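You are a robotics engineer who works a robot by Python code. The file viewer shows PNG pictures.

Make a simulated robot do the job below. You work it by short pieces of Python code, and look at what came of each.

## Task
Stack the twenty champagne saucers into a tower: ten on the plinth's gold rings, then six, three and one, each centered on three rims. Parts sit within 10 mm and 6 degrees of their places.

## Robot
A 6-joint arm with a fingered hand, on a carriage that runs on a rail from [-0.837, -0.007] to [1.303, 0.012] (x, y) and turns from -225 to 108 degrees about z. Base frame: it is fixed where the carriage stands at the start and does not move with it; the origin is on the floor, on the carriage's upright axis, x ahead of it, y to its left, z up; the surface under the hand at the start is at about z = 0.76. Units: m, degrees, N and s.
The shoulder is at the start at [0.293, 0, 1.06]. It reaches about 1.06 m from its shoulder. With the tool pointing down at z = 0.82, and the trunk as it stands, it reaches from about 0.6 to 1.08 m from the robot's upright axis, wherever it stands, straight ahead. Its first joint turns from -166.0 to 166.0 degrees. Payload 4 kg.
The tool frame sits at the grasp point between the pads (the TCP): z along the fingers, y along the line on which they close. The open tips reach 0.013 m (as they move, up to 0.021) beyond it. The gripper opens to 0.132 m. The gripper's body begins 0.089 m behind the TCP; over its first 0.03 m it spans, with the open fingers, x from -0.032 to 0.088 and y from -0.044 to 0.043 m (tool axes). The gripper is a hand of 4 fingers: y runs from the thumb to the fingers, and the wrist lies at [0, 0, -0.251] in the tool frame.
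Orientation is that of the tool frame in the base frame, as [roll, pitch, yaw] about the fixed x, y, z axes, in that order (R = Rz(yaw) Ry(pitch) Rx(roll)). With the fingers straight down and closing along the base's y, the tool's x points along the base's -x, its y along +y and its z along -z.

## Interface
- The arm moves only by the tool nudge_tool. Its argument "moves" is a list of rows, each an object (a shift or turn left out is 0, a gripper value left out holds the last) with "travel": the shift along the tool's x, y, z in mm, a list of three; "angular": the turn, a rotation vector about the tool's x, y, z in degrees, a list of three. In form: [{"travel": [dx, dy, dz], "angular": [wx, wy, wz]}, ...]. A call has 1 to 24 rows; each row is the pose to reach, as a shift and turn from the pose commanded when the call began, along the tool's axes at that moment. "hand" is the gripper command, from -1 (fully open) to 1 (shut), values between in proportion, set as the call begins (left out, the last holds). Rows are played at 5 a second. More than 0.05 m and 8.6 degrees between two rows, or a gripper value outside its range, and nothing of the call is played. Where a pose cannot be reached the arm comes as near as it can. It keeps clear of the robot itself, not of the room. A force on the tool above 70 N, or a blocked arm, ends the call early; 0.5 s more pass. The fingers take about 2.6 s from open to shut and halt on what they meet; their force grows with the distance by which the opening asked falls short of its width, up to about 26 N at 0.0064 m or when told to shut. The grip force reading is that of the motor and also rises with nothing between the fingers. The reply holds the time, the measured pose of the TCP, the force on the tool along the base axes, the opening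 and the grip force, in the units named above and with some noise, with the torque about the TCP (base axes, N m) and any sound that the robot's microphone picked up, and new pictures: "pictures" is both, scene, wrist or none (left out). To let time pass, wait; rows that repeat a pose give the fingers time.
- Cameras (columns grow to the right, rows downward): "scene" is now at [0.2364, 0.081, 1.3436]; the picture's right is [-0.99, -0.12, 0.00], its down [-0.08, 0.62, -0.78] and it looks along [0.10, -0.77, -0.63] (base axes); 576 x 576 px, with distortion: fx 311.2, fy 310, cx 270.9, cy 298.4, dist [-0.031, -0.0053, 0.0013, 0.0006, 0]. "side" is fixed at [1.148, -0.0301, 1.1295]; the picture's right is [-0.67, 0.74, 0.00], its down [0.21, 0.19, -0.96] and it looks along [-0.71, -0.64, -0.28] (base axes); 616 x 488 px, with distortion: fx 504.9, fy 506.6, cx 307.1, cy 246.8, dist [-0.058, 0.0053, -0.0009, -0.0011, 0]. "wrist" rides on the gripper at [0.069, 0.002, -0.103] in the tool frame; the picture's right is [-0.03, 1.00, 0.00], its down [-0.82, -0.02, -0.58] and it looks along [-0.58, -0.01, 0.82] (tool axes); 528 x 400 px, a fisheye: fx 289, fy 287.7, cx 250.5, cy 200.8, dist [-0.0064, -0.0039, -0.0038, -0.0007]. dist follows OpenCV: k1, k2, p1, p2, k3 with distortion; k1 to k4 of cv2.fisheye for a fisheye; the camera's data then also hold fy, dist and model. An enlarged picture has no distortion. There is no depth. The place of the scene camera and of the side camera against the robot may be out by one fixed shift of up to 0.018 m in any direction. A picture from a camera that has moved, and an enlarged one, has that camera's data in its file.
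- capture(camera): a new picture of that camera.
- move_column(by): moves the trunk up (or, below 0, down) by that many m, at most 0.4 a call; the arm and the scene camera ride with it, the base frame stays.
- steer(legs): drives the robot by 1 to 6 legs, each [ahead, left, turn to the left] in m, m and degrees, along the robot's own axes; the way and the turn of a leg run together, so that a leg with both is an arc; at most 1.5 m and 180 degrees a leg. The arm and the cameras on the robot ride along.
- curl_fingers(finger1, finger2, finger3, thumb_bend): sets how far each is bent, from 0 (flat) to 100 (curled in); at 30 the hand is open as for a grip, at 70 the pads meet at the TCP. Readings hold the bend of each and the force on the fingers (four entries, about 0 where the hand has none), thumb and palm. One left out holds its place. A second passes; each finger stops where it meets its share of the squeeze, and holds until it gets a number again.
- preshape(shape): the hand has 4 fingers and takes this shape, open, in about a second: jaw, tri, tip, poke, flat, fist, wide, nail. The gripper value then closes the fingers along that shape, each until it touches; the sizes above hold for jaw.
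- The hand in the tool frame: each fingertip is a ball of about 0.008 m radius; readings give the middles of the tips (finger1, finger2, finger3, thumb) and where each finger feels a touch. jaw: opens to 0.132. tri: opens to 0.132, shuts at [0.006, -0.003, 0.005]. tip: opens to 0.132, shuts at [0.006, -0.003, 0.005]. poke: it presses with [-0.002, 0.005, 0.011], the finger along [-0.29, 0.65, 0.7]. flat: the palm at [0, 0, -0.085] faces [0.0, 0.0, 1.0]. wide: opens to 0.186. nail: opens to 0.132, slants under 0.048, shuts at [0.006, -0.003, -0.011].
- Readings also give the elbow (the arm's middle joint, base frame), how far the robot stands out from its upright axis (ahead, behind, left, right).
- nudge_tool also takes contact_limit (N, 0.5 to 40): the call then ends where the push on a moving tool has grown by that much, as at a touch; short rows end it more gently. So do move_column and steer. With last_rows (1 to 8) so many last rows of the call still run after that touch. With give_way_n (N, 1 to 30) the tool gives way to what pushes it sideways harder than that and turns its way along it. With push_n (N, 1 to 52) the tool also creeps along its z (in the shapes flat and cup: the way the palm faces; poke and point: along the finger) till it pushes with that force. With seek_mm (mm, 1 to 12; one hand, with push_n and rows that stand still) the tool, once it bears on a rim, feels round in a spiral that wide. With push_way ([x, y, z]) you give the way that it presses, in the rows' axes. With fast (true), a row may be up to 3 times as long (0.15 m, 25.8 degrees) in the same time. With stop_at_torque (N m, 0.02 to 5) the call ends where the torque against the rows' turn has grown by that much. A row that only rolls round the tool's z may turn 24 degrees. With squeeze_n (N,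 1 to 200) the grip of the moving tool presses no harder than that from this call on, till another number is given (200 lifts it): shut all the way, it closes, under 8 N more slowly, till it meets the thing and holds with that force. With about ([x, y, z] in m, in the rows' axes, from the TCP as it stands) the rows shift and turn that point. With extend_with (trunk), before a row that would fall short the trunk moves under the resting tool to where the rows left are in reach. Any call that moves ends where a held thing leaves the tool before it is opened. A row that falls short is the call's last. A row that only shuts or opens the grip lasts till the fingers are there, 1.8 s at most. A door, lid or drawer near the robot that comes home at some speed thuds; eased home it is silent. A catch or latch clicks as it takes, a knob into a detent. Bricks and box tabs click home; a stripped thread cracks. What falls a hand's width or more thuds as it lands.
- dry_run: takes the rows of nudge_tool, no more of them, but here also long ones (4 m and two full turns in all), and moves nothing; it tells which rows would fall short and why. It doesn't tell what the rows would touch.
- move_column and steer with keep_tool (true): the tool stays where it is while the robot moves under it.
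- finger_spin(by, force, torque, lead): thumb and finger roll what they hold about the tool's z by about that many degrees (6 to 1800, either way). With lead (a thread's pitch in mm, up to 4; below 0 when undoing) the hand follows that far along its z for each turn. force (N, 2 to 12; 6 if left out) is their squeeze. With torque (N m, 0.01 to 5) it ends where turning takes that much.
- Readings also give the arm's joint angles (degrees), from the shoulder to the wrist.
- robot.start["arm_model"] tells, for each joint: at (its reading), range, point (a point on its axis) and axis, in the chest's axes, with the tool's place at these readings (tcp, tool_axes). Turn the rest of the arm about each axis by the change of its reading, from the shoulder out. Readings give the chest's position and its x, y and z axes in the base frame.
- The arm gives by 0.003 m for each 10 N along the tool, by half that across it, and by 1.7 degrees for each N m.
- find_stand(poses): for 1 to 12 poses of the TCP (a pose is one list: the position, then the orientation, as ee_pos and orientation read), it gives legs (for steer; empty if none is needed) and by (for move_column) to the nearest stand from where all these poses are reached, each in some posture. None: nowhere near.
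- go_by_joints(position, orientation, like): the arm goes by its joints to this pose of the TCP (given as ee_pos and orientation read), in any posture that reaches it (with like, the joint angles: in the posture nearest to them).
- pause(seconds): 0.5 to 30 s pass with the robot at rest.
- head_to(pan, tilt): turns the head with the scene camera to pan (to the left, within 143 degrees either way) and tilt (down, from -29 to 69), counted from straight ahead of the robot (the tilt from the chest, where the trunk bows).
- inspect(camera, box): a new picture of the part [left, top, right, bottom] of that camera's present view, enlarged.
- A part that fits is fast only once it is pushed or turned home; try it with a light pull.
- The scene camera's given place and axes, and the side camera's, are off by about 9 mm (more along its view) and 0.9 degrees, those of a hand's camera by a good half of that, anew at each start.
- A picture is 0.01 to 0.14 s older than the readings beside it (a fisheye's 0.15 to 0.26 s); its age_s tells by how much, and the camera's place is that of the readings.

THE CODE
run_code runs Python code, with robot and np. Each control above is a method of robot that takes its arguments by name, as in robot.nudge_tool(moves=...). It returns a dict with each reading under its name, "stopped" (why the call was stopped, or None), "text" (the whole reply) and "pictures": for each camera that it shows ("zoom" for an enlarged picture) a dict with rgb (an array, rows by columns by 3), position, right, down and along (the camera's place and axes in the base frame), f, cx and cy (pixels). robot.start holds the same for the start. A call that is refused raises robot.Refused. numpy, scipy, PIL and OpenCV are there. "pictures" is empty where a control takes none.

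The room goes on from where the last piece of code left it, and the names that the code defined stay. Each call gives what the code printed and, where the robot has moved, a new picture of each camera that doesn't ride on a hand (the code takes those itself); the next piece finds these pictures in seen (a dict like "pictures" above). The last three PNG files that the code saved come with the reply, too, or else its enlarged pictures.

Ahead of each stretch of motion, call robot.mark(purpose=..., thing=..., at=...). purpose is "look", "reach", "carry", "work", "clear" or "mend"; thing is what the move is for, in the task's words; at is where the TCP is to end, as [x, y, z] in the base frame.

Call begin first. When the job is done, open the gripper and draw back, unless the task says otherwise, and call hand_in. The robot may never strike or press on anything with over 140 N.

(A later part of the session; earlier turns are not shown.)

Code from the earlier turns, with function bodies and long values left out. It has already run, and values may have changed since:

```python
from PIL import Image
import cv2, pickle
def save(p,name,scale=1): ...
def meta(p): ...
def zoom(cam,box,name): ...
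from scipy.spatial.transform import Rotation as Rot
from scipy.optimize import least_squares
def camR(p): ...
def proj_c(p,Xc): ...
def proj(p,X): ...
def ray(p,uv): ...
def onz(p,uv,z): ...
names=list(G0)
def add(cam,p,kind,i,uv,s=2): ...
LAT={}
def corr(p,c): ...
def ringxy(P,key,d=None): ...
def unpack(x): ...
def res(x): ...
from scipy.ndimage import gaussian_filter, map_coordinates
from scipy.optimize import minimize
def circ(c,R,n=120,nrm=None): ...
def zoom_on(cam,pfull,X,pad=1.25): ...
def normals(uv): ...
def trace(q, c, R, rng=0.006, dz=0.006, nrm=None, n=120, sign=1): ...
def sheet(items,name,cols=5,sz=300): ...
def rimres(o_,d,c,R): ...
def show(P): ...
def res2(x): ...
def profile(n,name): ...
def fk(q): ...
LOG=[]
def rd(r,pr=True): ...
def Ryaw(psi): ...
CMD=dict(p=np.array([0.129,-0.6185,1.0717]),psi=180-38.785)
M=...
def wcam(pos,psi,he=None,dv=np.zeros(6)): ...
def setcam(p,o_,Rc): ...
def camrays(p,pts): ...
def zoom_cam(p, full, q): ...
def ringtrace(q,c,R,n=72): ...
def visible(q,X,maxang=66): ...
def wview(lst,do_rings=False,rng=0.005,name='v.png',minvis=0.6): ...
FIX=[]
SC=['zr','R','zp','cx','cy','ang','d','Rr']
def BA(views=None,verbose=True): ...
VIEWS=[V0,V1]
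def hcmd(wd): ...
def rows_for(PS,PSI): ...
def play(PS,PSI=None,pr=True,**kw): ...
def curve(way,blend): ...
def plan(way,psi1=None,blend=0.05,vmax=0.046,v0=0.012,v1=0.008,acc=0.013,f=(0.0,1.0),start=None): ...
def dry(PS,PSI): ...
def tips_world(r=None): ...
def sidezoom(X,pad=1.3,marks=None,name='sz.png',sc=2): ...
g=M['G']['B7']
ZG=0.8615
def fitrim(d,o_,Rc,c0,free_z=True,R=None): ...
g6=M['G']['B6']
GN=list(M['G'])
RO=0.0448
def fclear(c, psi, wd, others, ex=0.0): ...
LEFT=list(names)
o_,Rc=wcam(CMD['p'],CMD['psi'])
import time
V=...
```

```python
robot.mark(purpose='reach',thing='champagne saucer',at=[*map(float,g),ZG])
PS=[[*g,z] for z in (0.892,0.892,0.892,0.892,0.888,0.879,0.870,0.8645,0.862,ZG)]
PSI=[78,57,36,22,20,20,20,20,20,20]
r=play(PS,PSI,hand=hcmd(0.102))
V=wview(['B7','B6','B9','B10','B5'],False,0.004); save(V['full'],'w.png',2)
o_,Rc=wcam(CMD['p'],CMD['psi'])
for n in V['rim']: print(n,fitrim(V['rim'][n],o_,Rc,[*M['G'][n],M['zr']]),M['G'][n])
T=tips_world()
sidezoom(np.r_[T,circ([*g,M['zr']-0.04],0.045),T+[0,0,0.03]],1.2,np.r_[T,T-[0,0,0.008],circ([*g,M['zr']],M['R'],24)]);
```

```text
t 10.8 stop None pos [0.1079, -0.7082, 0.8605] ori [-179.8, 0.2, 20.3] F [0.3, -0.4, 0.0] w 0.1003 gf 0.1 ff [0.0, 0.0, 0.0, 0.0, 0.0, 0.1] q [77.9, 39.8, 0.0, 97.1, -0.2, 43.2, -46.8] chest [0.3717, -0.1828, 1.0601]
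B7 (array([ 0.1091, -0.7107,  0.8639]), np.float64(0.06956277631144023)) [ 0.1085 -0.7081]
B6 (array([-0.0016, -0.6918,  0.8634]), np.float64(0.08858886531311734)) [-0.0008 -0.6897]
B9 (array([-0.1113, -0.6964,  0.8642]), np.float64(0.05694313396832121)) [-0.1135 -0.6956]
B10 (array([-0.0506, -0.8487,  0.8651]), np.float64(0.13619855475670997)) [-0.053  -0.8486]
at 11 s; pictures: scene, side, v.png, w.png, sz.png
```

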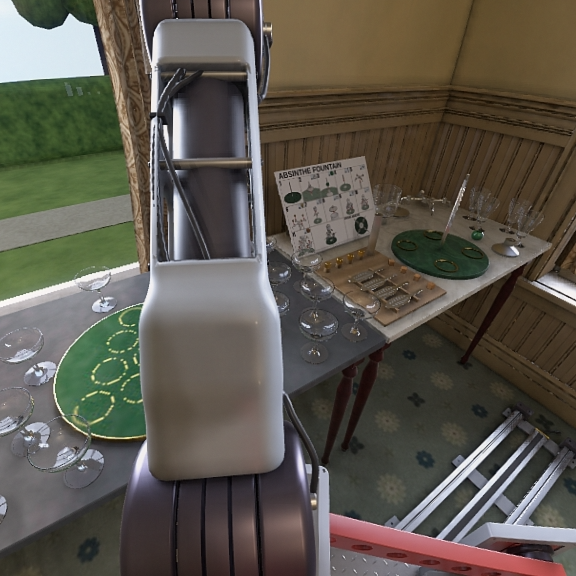

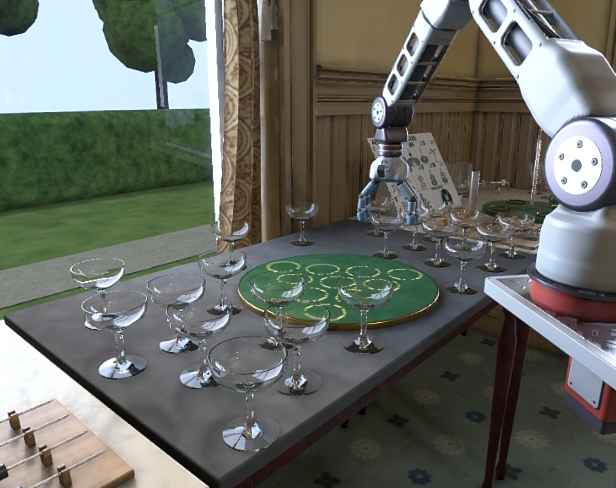

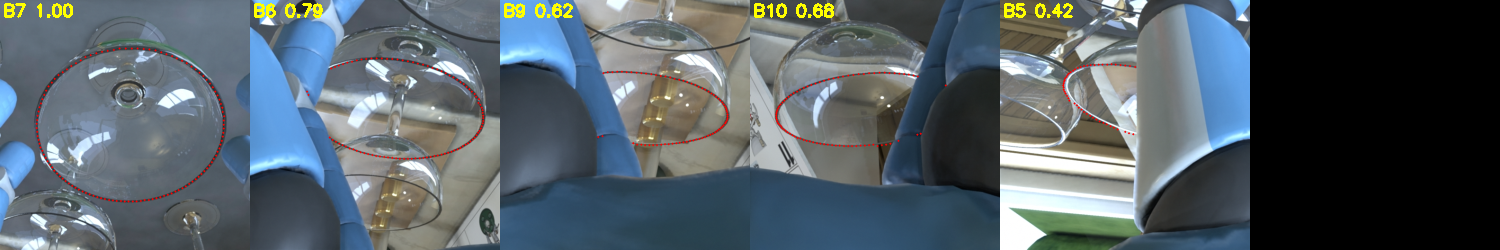

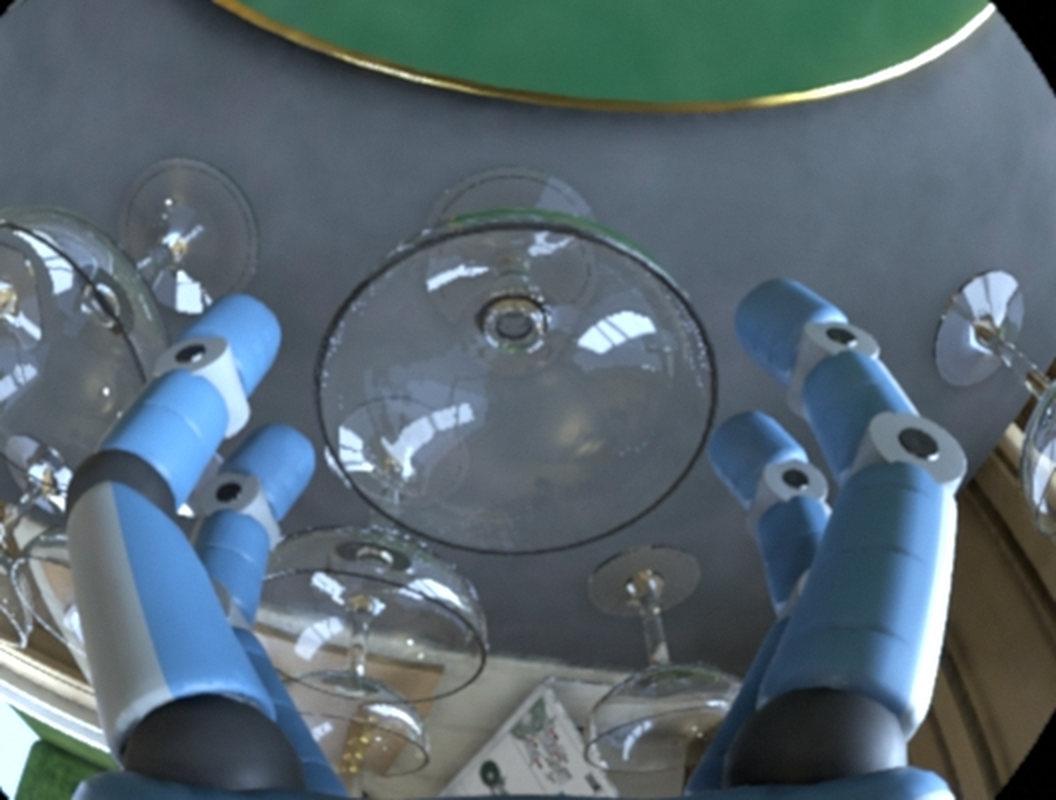

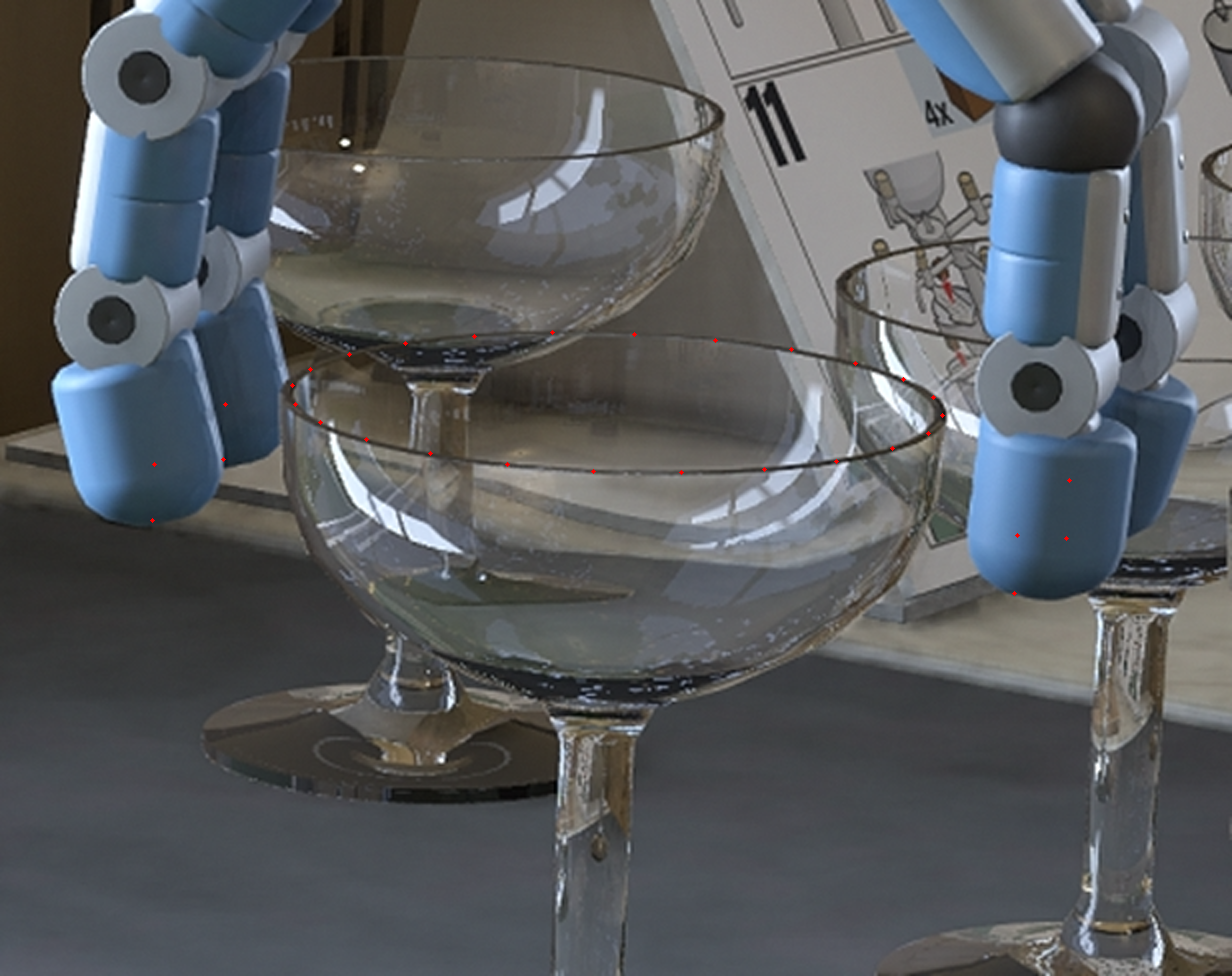

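```python
import inspect as _i
V['sig']=np.array([0.0005,0.0005,0.003,0.002,0.002,0.002])
VIEWS[2]['sig']=np.array([0.0005,0.0005,0.003,0.002,0.002,0.01])
VIEWS[1]['sig']=np.array([0.002,0.002,0.0005,0.002,0.002,0.004])
VIEWS[0]['sig']=np.array([0.0012,0.0012,0.0005,0.002,0.002,0.002])
VIEWS.append(V)
SIG0=np.array([0.0005,0.0005,0.0005,0.002,0.002,0.002])
def BA(views=None,verbose=True):
    views=VIEWS if views is None else views
    gn=list(M['G']); nG=len(gn); gi={n:i for i,n in enumerate(gn)}
    x0=np.r_[M['he'],M['side'],M['scene'],[M[k] for k in SC],np.array([M['G'][n] for n in gn]).ravel(),np.array([V['dv'] for V in views]).ravel()]
    def un(x):
        m=dict(he=x[:6],side=x[6:12],scene=x[12:18]); m.update(zip(SC,x[18:26])); m['G']={n:x[26+2*i:28+2*i] for n,i in gi.items()}
        return m,x[26+2*nG:].reshape(-1,6)
    def f(x):
        m,dv=un(x); r=[]
        Rm={c:Rot.from_rotvec(m[c][3:]).as_matrix() for c in ('side','scene')}
        for cam,o_,d,kind,n in FIX:
            oo=o_+m[cam][:3]; c=np.array([*m['G'][n],m['zr']])
            r.append(rimres(oo,d@Rm[cam].T,c,m['R'])/np.linalg.norm(c-oo)/0.0008)
        for V,d_ in zip(views,dv):
            oo,Rc=wcam(V['p'],V['psi'],m['he'],d_)
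            for n,d in V['rim'].items():
                c=np.array([*m['G'][n],m['zr']]); D=np.linalg.norm(c-oo); D0_=np.linalg.norm(np.array([*M['G'][n],M['zr']])-V['p']-[0,0,0.1])
                r.append(rimres(oo,d@Rc.T,c,m['R'])/D/(0.0006+0.00035/D0_))
            for k,d in V['ring'].items():
                c=np.array([*ringxy(m,k),m['zp']]); r.append(rimres(oo,d@Rc.T,c,m['Rr'])/np.linalg.norm(c-oo)/0.005)
            r.append(d_/V.get('sig',SIG0))
        r+=[m['he'][:3]/[0.004,0.004,0.002],m['he'][3:]/0.007,m['side']/0.01,m['scene']/0.01]
        return np.concatenate(r)
    o=least_squares(f,x0,loss='soft_l1',x_scale=0.001,max_nfev=15)
    m,dv=un(o.x); M.update({k:(v.copy() if hasattr(v,'copy') else v) for k,v in m.items()})
    for V,d_ in zip(views,dv): V['dv']=d_.copy()
    if verbose:
        sd=np.sqrt(np.diag(np.linalg.pinv(o.jac.T@o.jac)))
        print('cost',round(o.cost),len(o.fun)); print('he',M['he'],'sd',sd[:6]); print('side',M['side'],'scene',M['scene'])
        print({k:(round(float(M[k]),4),round(float(s_),4)) for k,s_ in zip(SC,sd[18:26])})
        print({n:tuple(np.round(v,4).tolist()) for n,v in M['G'].items()}); print(dv)
BA()
o_,Rc=wcam(CMD['p'],CMD['psi']); c,e=fitrim(V['rim']['B7'],o_,Rc,[*g,M['zr']]); print(c,Ryaw(CMD['psi']).T@(c-CMD['p']))
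```

```text
cost 145 3280
he [ 0.0046 -0.0016  0.0002  0.0021  0.009   0.0023] sd [0.0006 0.0006 0.002  0.0012 0.0014 0.0039]
side [ 0.0058 -0.0013  0.0095 -0.0046  0.0043  0.004 ] scene [ 0.0142 -0.0043 -0.0012  0.0036  0.0115 -0.0013]
{'zr': (0.8656, 0.0024), 'R': (0.044, 0.0002), 'zp': (0.7728, 0.0026), 'cx': (0.3689, 0.0011), 'cy': (-0.6565, 0.001), 'ang': (0.0125, 0.0036), 'd': (0.0917, 0.0004), 'Rr': (0.0359, 0.0002)}
{'A1': (0.8197, -0.4244), 'A2': (0.7012, -0.4609), 'A3': (0.7783, -0.5716), 'A4': (0.8463, -0.6812), 'A5': (0.7418, -0.682), 'A6': (0.7873, -0.8546), 'A7': (0.6273, -0.5728), 'A8': (0.6045, -0.7405), 'A9': (0.4321, -0.9248), 'A10': (0.5449, -0.4615), 'B1': (0.2039, -0.4558), 'B2': (0.0256, -0.4655), 'B3': (-0.1092, -0.4678), 'B4': (0.0783, -0.5802), 'B5': (-0.0576, -0.5756), 'B6': (-0.0026, -0.6913), 'B7': (0.1073, -0.71), 'B8': (0.1646, -0.9478), 'B9': (-0.1154, -0.6969), 'B10': (-0.0551, -0.8507)}
[[-0.0003  0.0003 -0.0002  0.0003  0.0003 -0.0017]
 [-0.002   0.0003  0.0001 -0.0004 -0.0025 -0.0035]
 [ 0.0001 -0.0002 -0.      0.0033  0.0004  0.0006]
 [ 0.0001  0.0001  0.0015  0.0007  0.0005  0.0039]]
[ 0.1072 -0.7102  0.8639] [-0.0019  0.0015 -0.0024]
at 11 s; pictures: none, as the robot has not moved
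```

```python
g=M['G']['B7'].copy()
r=play([[*g,ZG],[*g,ZG]],hand=1,squeeze_n=7); print(r['text'])
def fitrim6(d,o_,Rc,c0):
    D=d@Rc.T
    def f(x):
        Q=Rot.from_rotvec([x[3],x[4],0]).as_matrix()
        return rimres((o_-x[:3])@Q,D@Q,np.zeros(3),M['R'])/0.0003
    o=least_squares(f,np.r_[c0,0,0],loss='soft_l1',x_scale=[0.001]*3+[0.01]*2)
    n=Rot.from_rotvec([o.x[3],o.x[4],0]).apply([0,0,1.])
    return o.x[:3],n,np.median(np.abs(o.fun))*0.3
def look(cs,rng=0.004,name='v.png',minvis=0.3,minfr=0.25):
    full=robot.capture(camera='wrist')['pictures']['wrist']; o_,Rc=wcam(CMD['p'],CMD['psi']); q=setcam(full,o_,Rc); out={}; items=[]
    for n,c in cs.items():
        c=np.array(c,float); X=circ(c,0.046); vis=visible(q,X)
        if vis.mean()<minvis: continue
        p=zoom_on('wrist',q,X[vis],1.12)
        if p is None: continue
        qq=zoom_cam(p,full,q); pts,fr=trace(qq,c,M['R'],rng); items.append((p,pts,f'{n} {fr:.2f}'))
        if fr>minfr: out[n]=ray(qq,pts)@Rc
    if name and items: sheet(items,name,min(4,len(items)),380)
    return out,o_,Rc,full
out,o_,Rc,full=look({'held':[*g,M['zr']]}); print(fitrim6(out['held'],o_,Rc,[*g,M['zr']]))
T=tips_world()
sidezoom(np.r_[T,circ([*g,0.76],0.045),T+[0,0,0.03]],1.1,np.r_[T,circ([*g,M['zr']],M['R'],24)]);
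```

```text
t 11.7 stop None pos [0.1073, -0.7088, 0.8618] ori [-179.8, 0.2, 20.3] F [0.9, -1.1, 0.9] w 0.0833 gf 0.1 ff [0.6, 0.2, 0.3, 0.0, 0.0, 0.0] q [77.9, 40.0, 0.0, 96.7, -0.2, 43.4, -46.8] chest [0.3717, -0.1828, 1.0601]
time_s: 11.7
ee_pos: [0.1073, -0.7088, 0.8618]
orientation: [-179.8, 0.2, 20.3]
wrist_force: [0.9, -1.1, 0.9]
moment: [0.0, -0.02, 0.0]
grip_width: 0.0833
grip_force: 0.1
shape: jaw
bend: [46.0, 46.0, 46.0, 43.0]
finger forces: [0.6, 0.2, 0.3, 0.0, 0.0, 0.0]
fingertips: [[0.0182, 0.0481, 0.0055], [-0.0178, 0.047, 0.0047], [-0.0184, -0.0474, 0.0048], [0.0178, -0.0524, 0.0051]]
touch: [[0.0145, 0.0404, 0.0041], -, [-0.0142, -0.0416, 0.0041], -]
joint angles: [77.9, 40.0, 0.0, 96.7, -0.2, 43.4, -46.8]
elbow: [0.2332, -0.4522, 1.3589]
joints allow a turn about the tool's z of: [220.0, -120.0]
trunk travel left (down, up): [-0.375, 0.253]
robot x, y, heading: [0.1434, -0.0012, -38.8]
stands out: [1.158, 1.02, 0.981, 0.868]
chest position: [0.3717, -0.1828, 1.0601]
chest axes: [[0.7793, -0.6266, 0.0], [0.6266, 0.7793, 0.0], [0.0, 0.0, 1.0]]
head pan, tilt: [-83.0, 38.7]
(array([ 0.1071, -0.7103,  0.8649]), array([0.0027, 0.0052, 1.    ]), np.float64(0.07523815385698497))
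at 12 s; pictures: scene, side, v.png, sz.png
```

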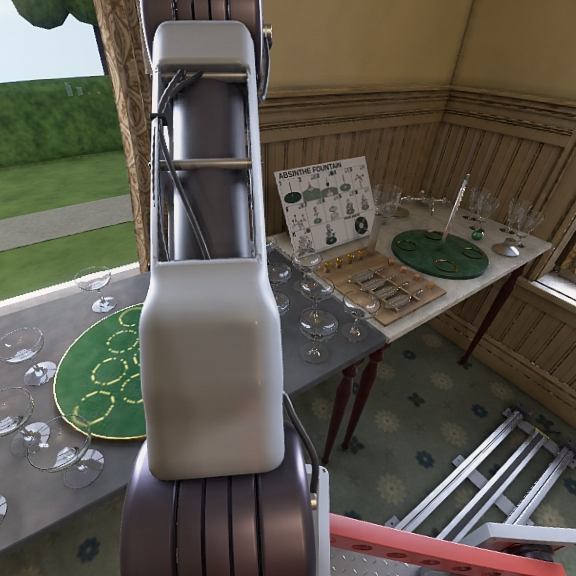

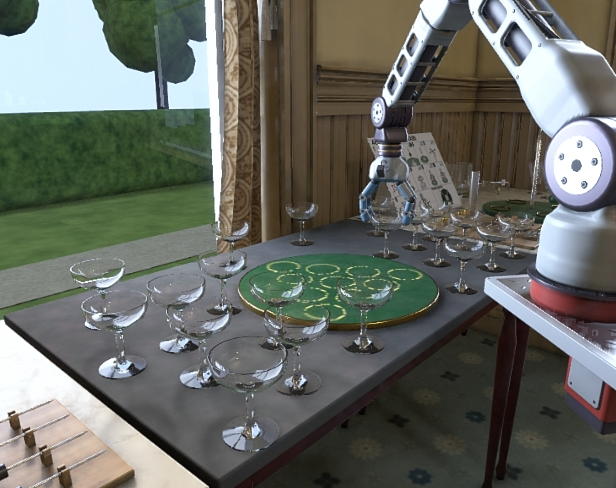

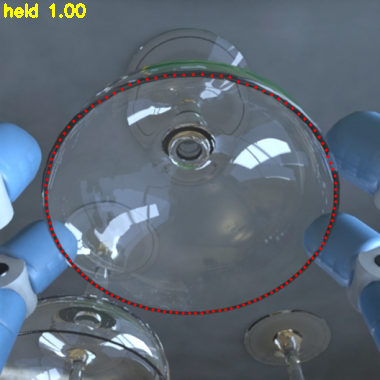

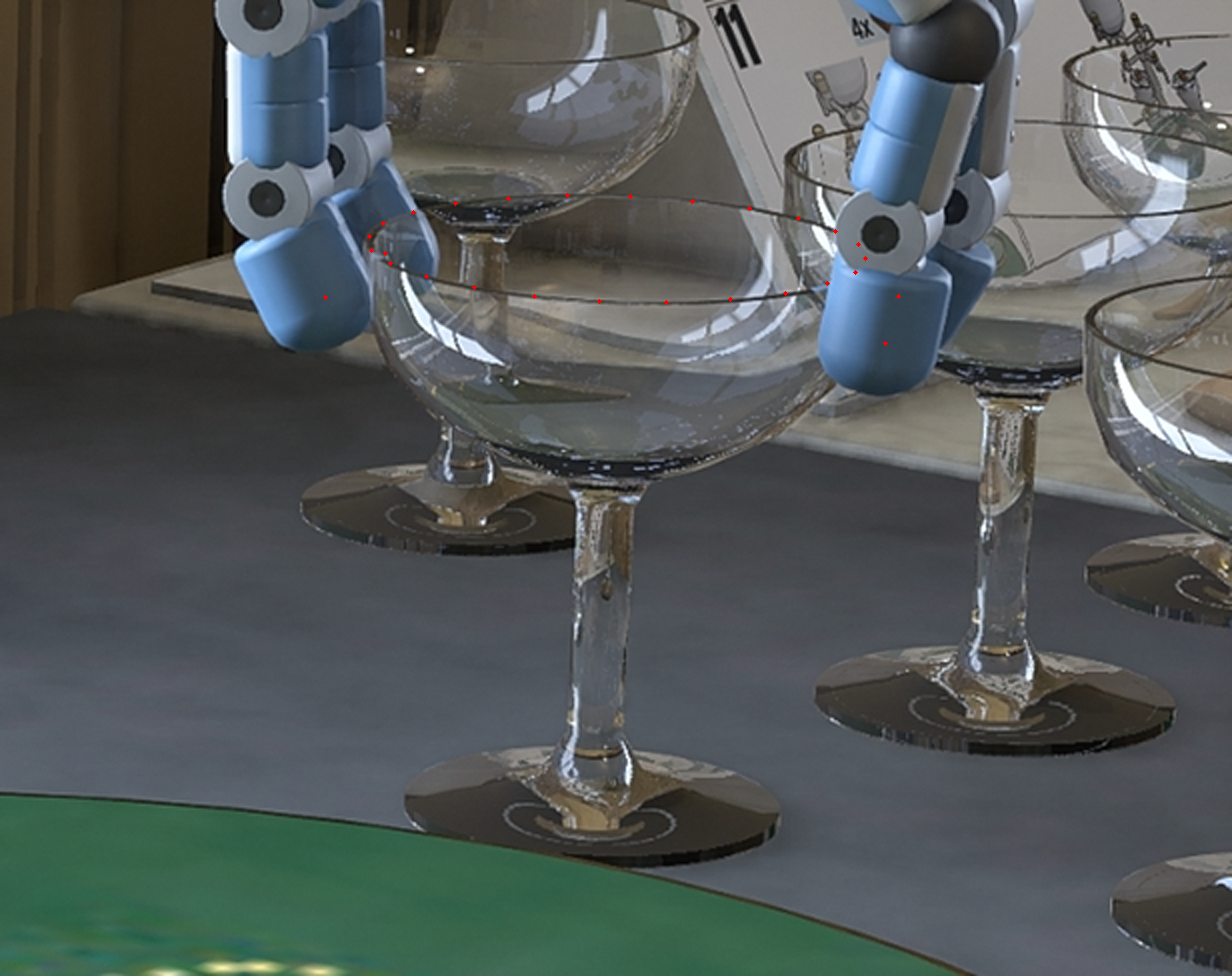

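```python
r=rd(robot.pause(seconds=0.6)); print(r['text'])
out,o_,Rc,full=look({'held':[*g,M['zr']]}); print(fitrim6(out['held'],o_,Rc,[*g,M['zr']]))
T=tips_world()
sidezoom(np.r_[T,circ([*g,0.76],0.045),T+[0,0,0.03]],1.1,np.r_[T,circ([*g,M['zr']],M['R'],24)]);
```

```text
t 12.6 stop None pos [0.1073, -0.709, 0.8617] ori [-179.8, 0.2, 20.3] F [0.5, 0.0, 0.1] w 0.0755 gf 6.9 ff [5.6, 5.7, 5.7, 0.0, 4.8, 0.0] q [77.9, 40.0, 0.0, 96.7, -0.2, 43.4, -46.8] chest [0.3717, -0.1828, 1.0601]
time_s: 12.6
ee_pos: [0.1073, -0.709, 0.8617]
orientation: [-179.8, 0.2, 20.3]
wrist_force: [0.5, 0.0, 0.1]
mean force: [0.23, -0.1, 0.02]
moment: [0.0, 0.01, -0.01]
grip_width: 0.0755
grip_force: 6.9
shape: jaw
bend: [47.0, 48.0, 47.0, 47.0]
finger forces: [5.6, 5.7, 5.7, 0.0, 4.8, 0.0]
fingertips: [[0.0178, 0.0444, 0.0045], [-0.018, 0.0438, 0.0046], [-0.0184, -0.0462, 0.0058], [0.0188, -0.0461, 0.0054]]
touch: [[0.0154, 0.0399, 0.0051], [-0.0163, 0.0393, 0.0053], [-0.0154, -0.041, 0.0054], [0.0157, -0.041, 0.0017]]
joint angles: [77.9, 40.0, 0.0, 96.7, -0.2, 43.4, -46.8]
elbow: [0.2332, -0.4522, 1.3589]
trunk travel left (down, up): [-0.375, 0.253]
robot x, y, heading: [0.1434, -0.0012, -38.8]
stands out: [1.158, 1.02, 0.981, 0.868]
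chest position: [0.3717, -0.1828, 1.0601]
chest axes: [[0.7793, -0.6266, 0.0], [0.6266, 0.7793, 0.0], [0.0, 0.0, 1.0]]
head pan, tilt: [-83.0, 38.7]
(array([ 0.107 , -0.7097,  0.865 ]), array([0.0024, 0.0059, 1.    ]), np.float64(0.08492323102321488))
at 13 s; pictures: scene, side, v.png, sz.png
```

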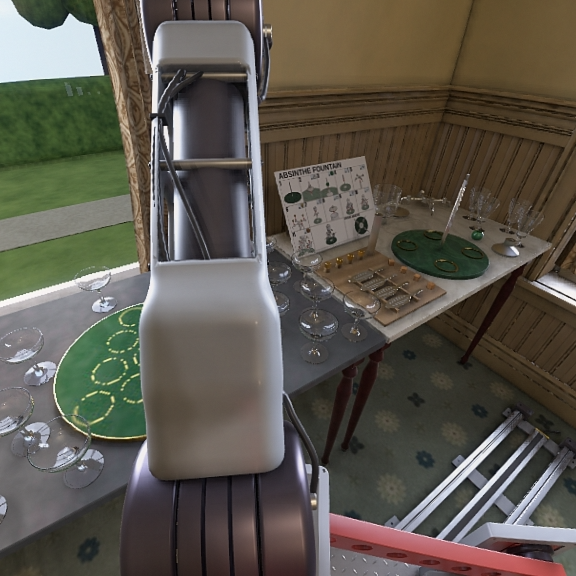

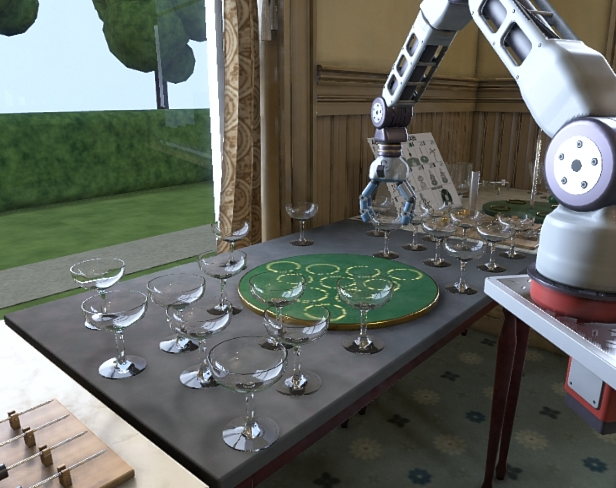

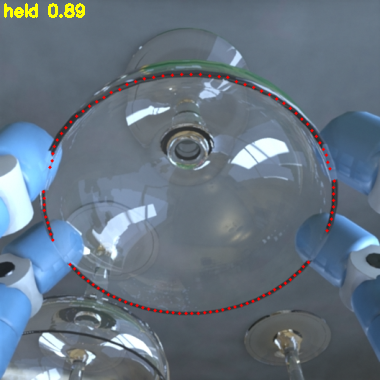

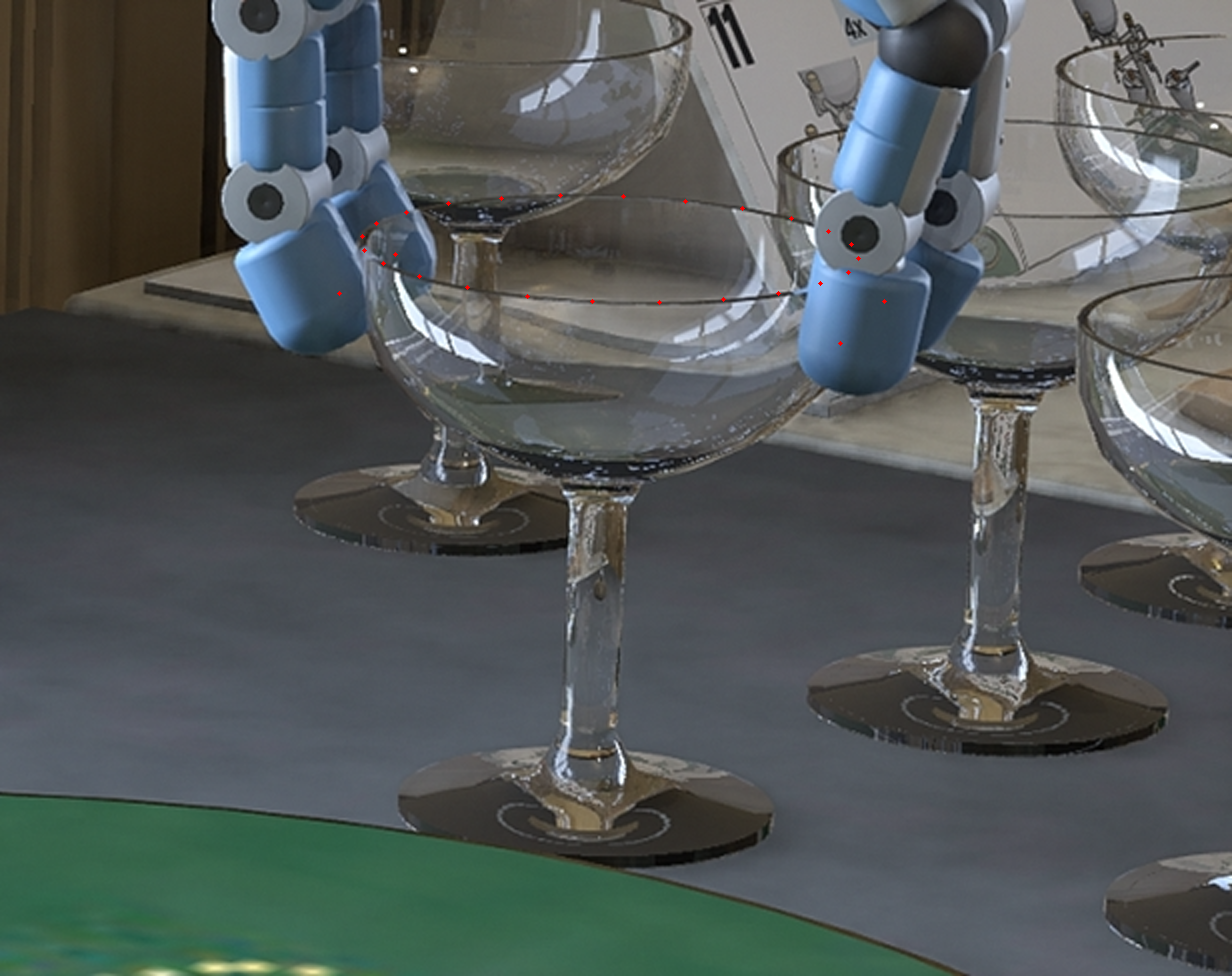

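```python
H=0.1065
PZ=np.array([0,0.003,0.0031,0.02,0.062,0.066,0.072,0.083,0.094,0.1065]); PR=np.array([0.0345,0.0345,0.02,0.006,0.007,0.016,0.029,0.041,0.045,0.045])
zz=np.linspace(0,H,37); rr_=np.interp(zz,PZ,PR); rr_[:2]=0.0345
ZT=M['zr']+0.001-H
STAND={n:np.array([*M['G'][n],ZT]) for n in names}   # foot centres of saucers that stand
def gclear(foot,others):
    # least distance between a saucer with this foot centre and the others (as solids of revolution)
    best=1
    for o_ in others:
        D=np.hypot(*(foot[:2]-o_[:2]))
        if D>0.2: continue
        dr=np.maximum(D-rr_[:,None]-rr_[None,:],0); dz=np.abs(foot[2]+zz[:,None]-o_[2]-zz[None,:])
        d=np.hypot(dr,dz); m=d.min()
        if (D-rr_[:,None]-rr_[None,:])[dz<0.002].min(initial=1)<0: m=(D-rr_[:,None]-rr_[None,:])[dz<0.002].min()
        best=min(best,m)
    return best
def hclear(p,psi,wd,others):
    # least gap between the fingers and the other saucers' bowls
    if len(others)==0: return 1.0
    O=np.array(others); Rt=Ryaw(psi)[:2,:2]; L=(O[:,:2]-p[:2])@Rt; dz=np.maximum(p[2]-0.014-(O[:,2]+H),0); best=1
    for sx in (-1,1):
        for sy in (-1,1):
            d=np.abs(L-[sx*0.018,sy*(wd/2+0.0115)])-[0.0105-0.004,0.0115-0.004]
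            h=np.linalg.norm(np.maximum(d,0),axis=1)-0.004-0.045
            best=min(best,np.where(dz>0,np.hypot(np.maximum(h,0),dz),h).min())
    return best
def check(PS,PSI,wd,held=None,skip=(),start=None):
    p0,a0=(CMD['p'],CMD['psi']) if start is None else start
    others=[v for n,v in STAND.items() if n not in skip]; Pp=np.vstack([p0,PS]); A=np.r_[a0,PSI]; out=[]
    for i in range(len(Pp)-1):
        hs=[];gs=[]
        for t in (0.33,0.67,1.0):
            p=Pp[i]*(1-t)+Pp[i+1]*t; a=A[i]*(1-t)+A[i+1]*t
            hs.append(hclear(p,a,wd,others)); gs.append(gclear(p+Ryaw(a)@held,others) if held is not None else 1)
        out.append((min(hs),min(gs)))
    return np.array(out)
DP=0.0935
def slot(level,key):
    n=3-level; r_,k=key; v=np.array([k-r_/2,(r_-2*n/3)*np.sqrt(3)/2])*DP
    c,s_=np.cos(M['ang']),np.sin(M['ang']); return np.array([M['cx']+c*v[0]-s_*v[1],M['cy']+s_*v[0]+c*v[1]])
cur='B7'; STAND.pop(cur); held=np.array([0,0,ZG-ZT])
t=slot(0,(0,0)); ZP0=ZG+0.012
PS,PSI=plan([[*g,ZG+0.05],[*t,ZG+0.055],[*t,ZP0+0.007]],90,blend=0.04,v0=0.006,v1=0.003,acc=0.009,f=(0.2,0.88))
print(np.c_[PS,PSI,check(PS,PSI,0.08,held)*1000])
```

```text
[[   0.1073   -0.71      0.865    20.       23.3216   21.4233]
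 [   0.1073   -0.71      0.8736   20.       23.3393   21.4445]
 [   0.1091   -0.7107    0.8873   20.       23.8461   22.6206]
 [   0.1181   -0.7145    0.9033   20.       29.7061   31.2564]
 [   0.1387   -0.7229    0.9118   20.243    45.0169   48.9777]
 [   0.1632   -0.733     0.9126   28.2284   61.8897   72.7289]
 [   0.1877   -0.7431    0.913    36.2137   80.4751   97.4411]
 [   0.2123   -0.7532    0.9135   44.199   100.5626 1000.    ]
 [   0.2368   -0.7633    0.914    52.1843  112.3228  115.3346]
 [   0.2613   -0.7733    0.9144   60.1696  121.7648  115.4226]
 [   0.2858   -0.7834    0.9149   68.1549   96.8319 1000.    ]
 [   0.3103   -0.7935    0.9154   76.1403   76.2911   97.8183]
 [   0.3349   -0.8036    0.9158   84.1256   61.6842   75.9977]
 [   0.3552   -0.812     0.9119   90.       51.7145   57.3501]
 [   0.3669   -0.8168    0.9006   90.       40.0969   43.1938]
 [   0.3703   -0.8182    0.8891   90.       34.2259   36.3526]
 [   0.3709   -0.8184    0.8822   90.       32.9499   33.9239]
 [   0.3709   -0.8184    0.8805   90.       32.8912   33.4816]]
at 13 s; pictures: none, as the robot has not moved
```

```python
robot.mark(purpose='carry',thing='champagne saucer',at=[*map(float,t),ZP0])
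r=play(PS,PSI); print(r['fingertips'])
V=wview(['A9'],True,0.004,name='v2.png'); save(V['full'],'w.png',2)
out,o_,Rc,full=look({'held':CMD['p']+[0,0,0.0035]},name=None); c,n,e=fitrim6(out['held'],o_,Rc,CMD['p']+[0,0,0.0035]); print(Ryaw(CMD['psi']).T@(c-CMD['p']),n,e)
T=tips_world(); ft=CMD['p']+Ryaw(CMD['psi'])@held
sidezoom(np.r_[T,circ([*t,0.77],0.045),T+[0,0,0.03]],1.1,np.r_[circ(ft,0.0345,24),circ([*ringxy(M,(0,0)),M['zp']],M['Rr'],12)]);
```

```text
t 16.7 stop None pos [0.3701, -0.8174, 0.8805] ori [-179.9, 0.3, 89.9] F [0.5, 0.3, -1.1] w 0.0747 gf 7.3 ff [6.3, 6.2, 6.5, 0.1, 5.5, 0.0] q [51.3, 43.2, 0.0, 86.5, 0.1, 50.1, -90.1] chest [0.3717, -0.1829, 1.0601]
[[0.0178, 0.0444, 0.0045], [-0.018, 0.0438, 0.0046], [-0.018, -0.0453, 0.0053], [0.0186, -0.0459, 0.0062]]
[ 0.0006 -0.0006 -0.0037] [ 0.0358 -0.009   0.9993] 0.18715714498122596
at 17 s; pictures: scene, side, v2.png, w.png, sz.png
```

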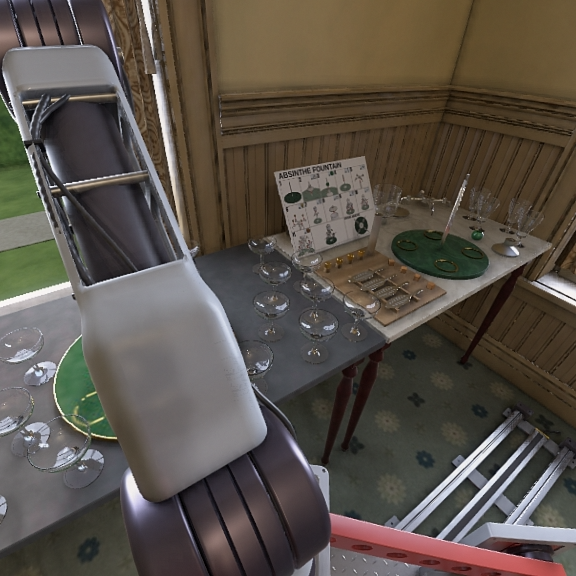

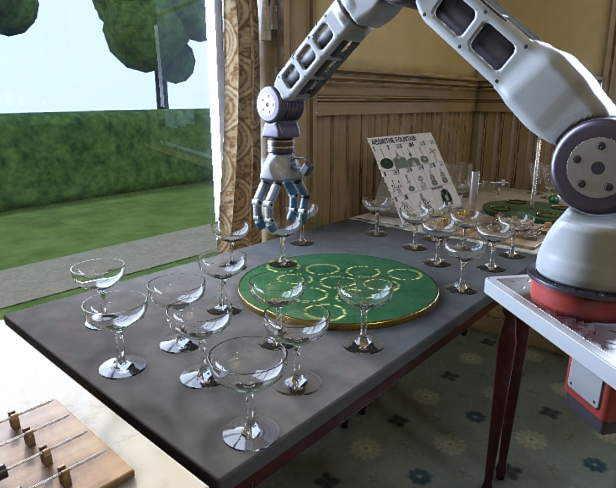

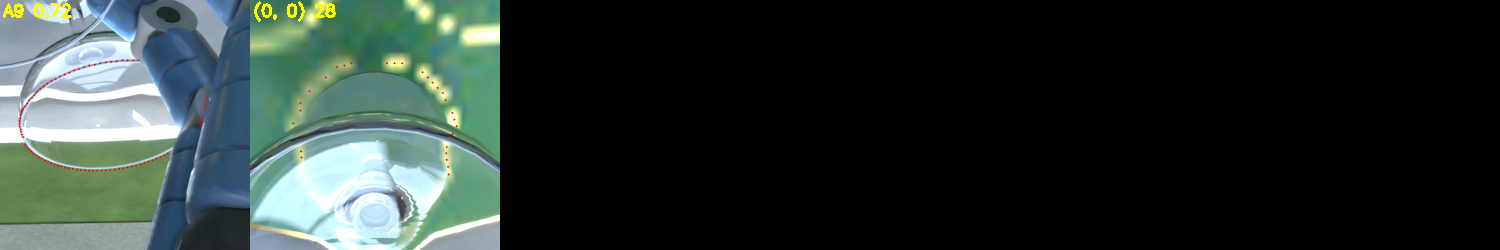

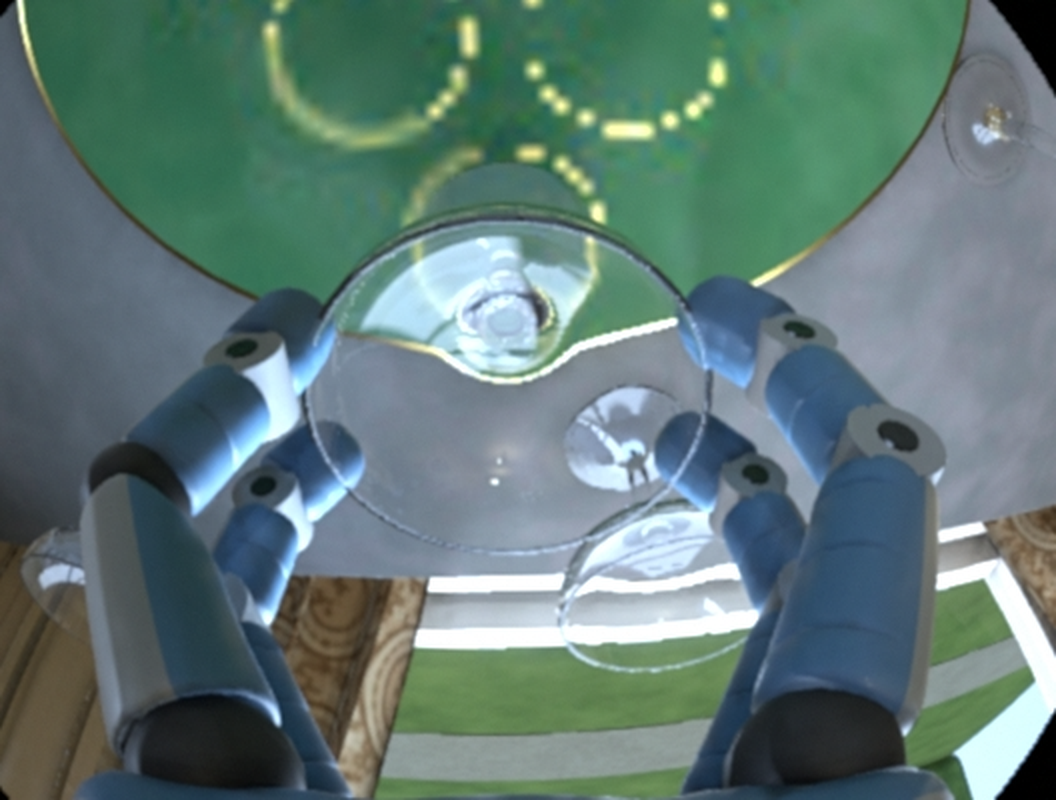

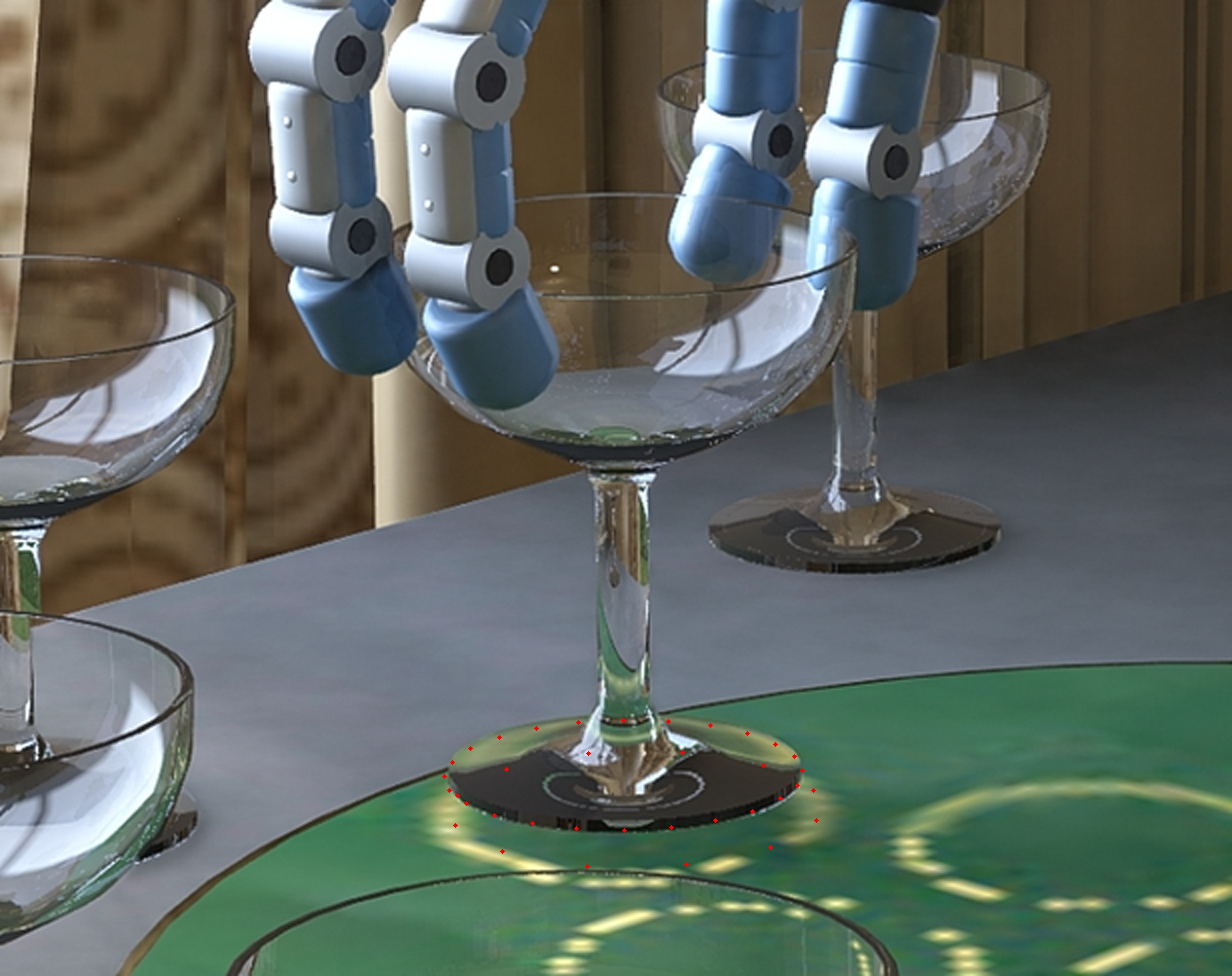

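```python
def trace(q,c,R,rng=0.006,dz=0.006,nrm=None,n=120,sign=0):
    g=np.log(q['rgb'].astype(float).mean(2)+12)
    c=np.array(c,float); pxm=q['f']/((c-q['position'])@camR(q)[2])
    wd=max(1.0,0.0006*pxm)
    def hess(sig): return [gaussian_filter(g,sig,order=o)*sig**2 for o in [(0,2),(1,1),(2,0)]]
    def resp(Hs,uv,nn):
        co=[uv[...,1],uv[...,0]]
        a,b,d=[map_coordinates(h,co,order=1,cval=0) for h in Hs]
        v=a*nn[...,0]**2+2*b*nn[...,0]*nn[...,1]+d*nn[...,1]**2
        return np.abs(v) if sign==0 else sign*v
    H1=hess(wd*1.4); H0=hess(wd)
    uv0=proj(q,circ(c,R,n,nrm)); nn=normals(uv0); m=uv0.mean(0)
    step=max(1.0,wd*0.8); k=int(rng*pxm/step)+1
    sh=np.stack(np.meshgrid(np.arange(-k,k+1),np.arange(-k,k+1)),-1).reshape(-1,2)*step
    best=(-9,None,None)
    for sc in np.linspace(0.96,1.04,9):
        U=(m+(uv0-m)*sc)[None,::2]+sh[:,None]
        s_=np.sqrt(np.clip(resp(H1,U,nn[None,::2]),0,0.25)).mean(1); j=s_.argmax()
        if s_[j]>best[0]: best=(s_[j],sh[j],sc)
    def U_(v): return m+v[:2]+(uv0-m)@np.array([[1+v[2]/100,v[4]/100],[v[4]/100,1+v[3]/100]])
    v=np.r_[best[1],(best[2]-1)*100,(best[2]-1)*100,0]
    for Hs in (H1,H0):
        f=lambda v:-np.clip(resp(Hs,U_(v),nn),-0.02,0.25).mean()
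        v=minimize(f,v,method='Nelder-Mead',options=dict(initial_simplex=v+np.r_[np.zeros((1,5)),np.eye(5)*0.7],xatol=0.05,fatol=1e-5,maxfev=400)).x
    U=U_(v); off=np.linspace(-2*wd,2*wd,17)
    Rr=resp(H0,U[:,None]+off[None,:,None]*nn[:,None],nn[:,None]); j=Rr.argmax(1); val=Rr.max(1)
    ok=(j>1)&(j<15)&(val>0.025)&(U[:,0]>3)&(U[:,1]>3)&(U[:,0]<g.shape[1]-4)&(U[:,1]<g.shape[0]-4)
    return (U+off[j][:,None]*nn)[ok],ok.mean()
out,o_,Rc,full=look({'held':CMD['p']+[0,0,0.0035],'A9':[*M['G']['A9'],M['zr']]}); c,n,e=fitrim6(out['held'],o_,Rc,CMD['p']+[0,0,0.0035]); print(Ryaw(CMD['psi']).T@(c-CMD['p']),n,e)
print(fitrim(out['A9'],o_,Rc,[*M['G']['A9'],M['zr']]),M['G']['A9'])
def topview(q,z,c,half=0.23,res=2000):
    xs=np.arange(-half,half,1/res); X=np.stack([c[0]-xs[None,:]+0*xs[:,None],c[1]+xs[:,None]+0*xs[None,:],np.full((len(xs),)*2,z)],-1)
    uv=proj(q,X.reshape(-1,3)).reshape(len(xs),len(xs),2).astype(np.float32)
    im=cv2.remap(q['rgb'],uv[...,0],uv[...,1],cv2.INTER_CUBIC)
    for key in LAT:
        v=ringxy(M,key); 
        for a in np.linspace(0,2*np.pi,24,endpoint=False): cv2.circle(im,(int((half-(v[0]+M['Rr']*np.cos(a)-c[0]))*res),int((half+v[1]+M['Rr']*np.sin(a)-c[1])*res)),1,(255,0,0),-1)
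    cv2.circle(im,(int(half*res),int(half*res)),int(0.205*res),(255,0,0),1)
    return im
ps=robot.inspect(camera='side',box=[230,240,445,340])['pictures']['zoom']
Image.fromarray(np.hstack([topview(corr(ps,M['side']),M['zp'],(M['cx'],M['cy'])),topview(setcam(full,o_,Rc),M['zp'],(M['cx'],M['cy']))])).save('top.png')
```

```text
[ 0.0006 -0.0006 -0.0044] [0.0002 0.0058 1.    ] 0.11909529530500049
(array([ 0.4315, -0.925 ,  0.8655]), np.float64(0.07933866613187836)) [ 0.4321 -0.9248]
at 17 s; pictures: v.png, top.png
```

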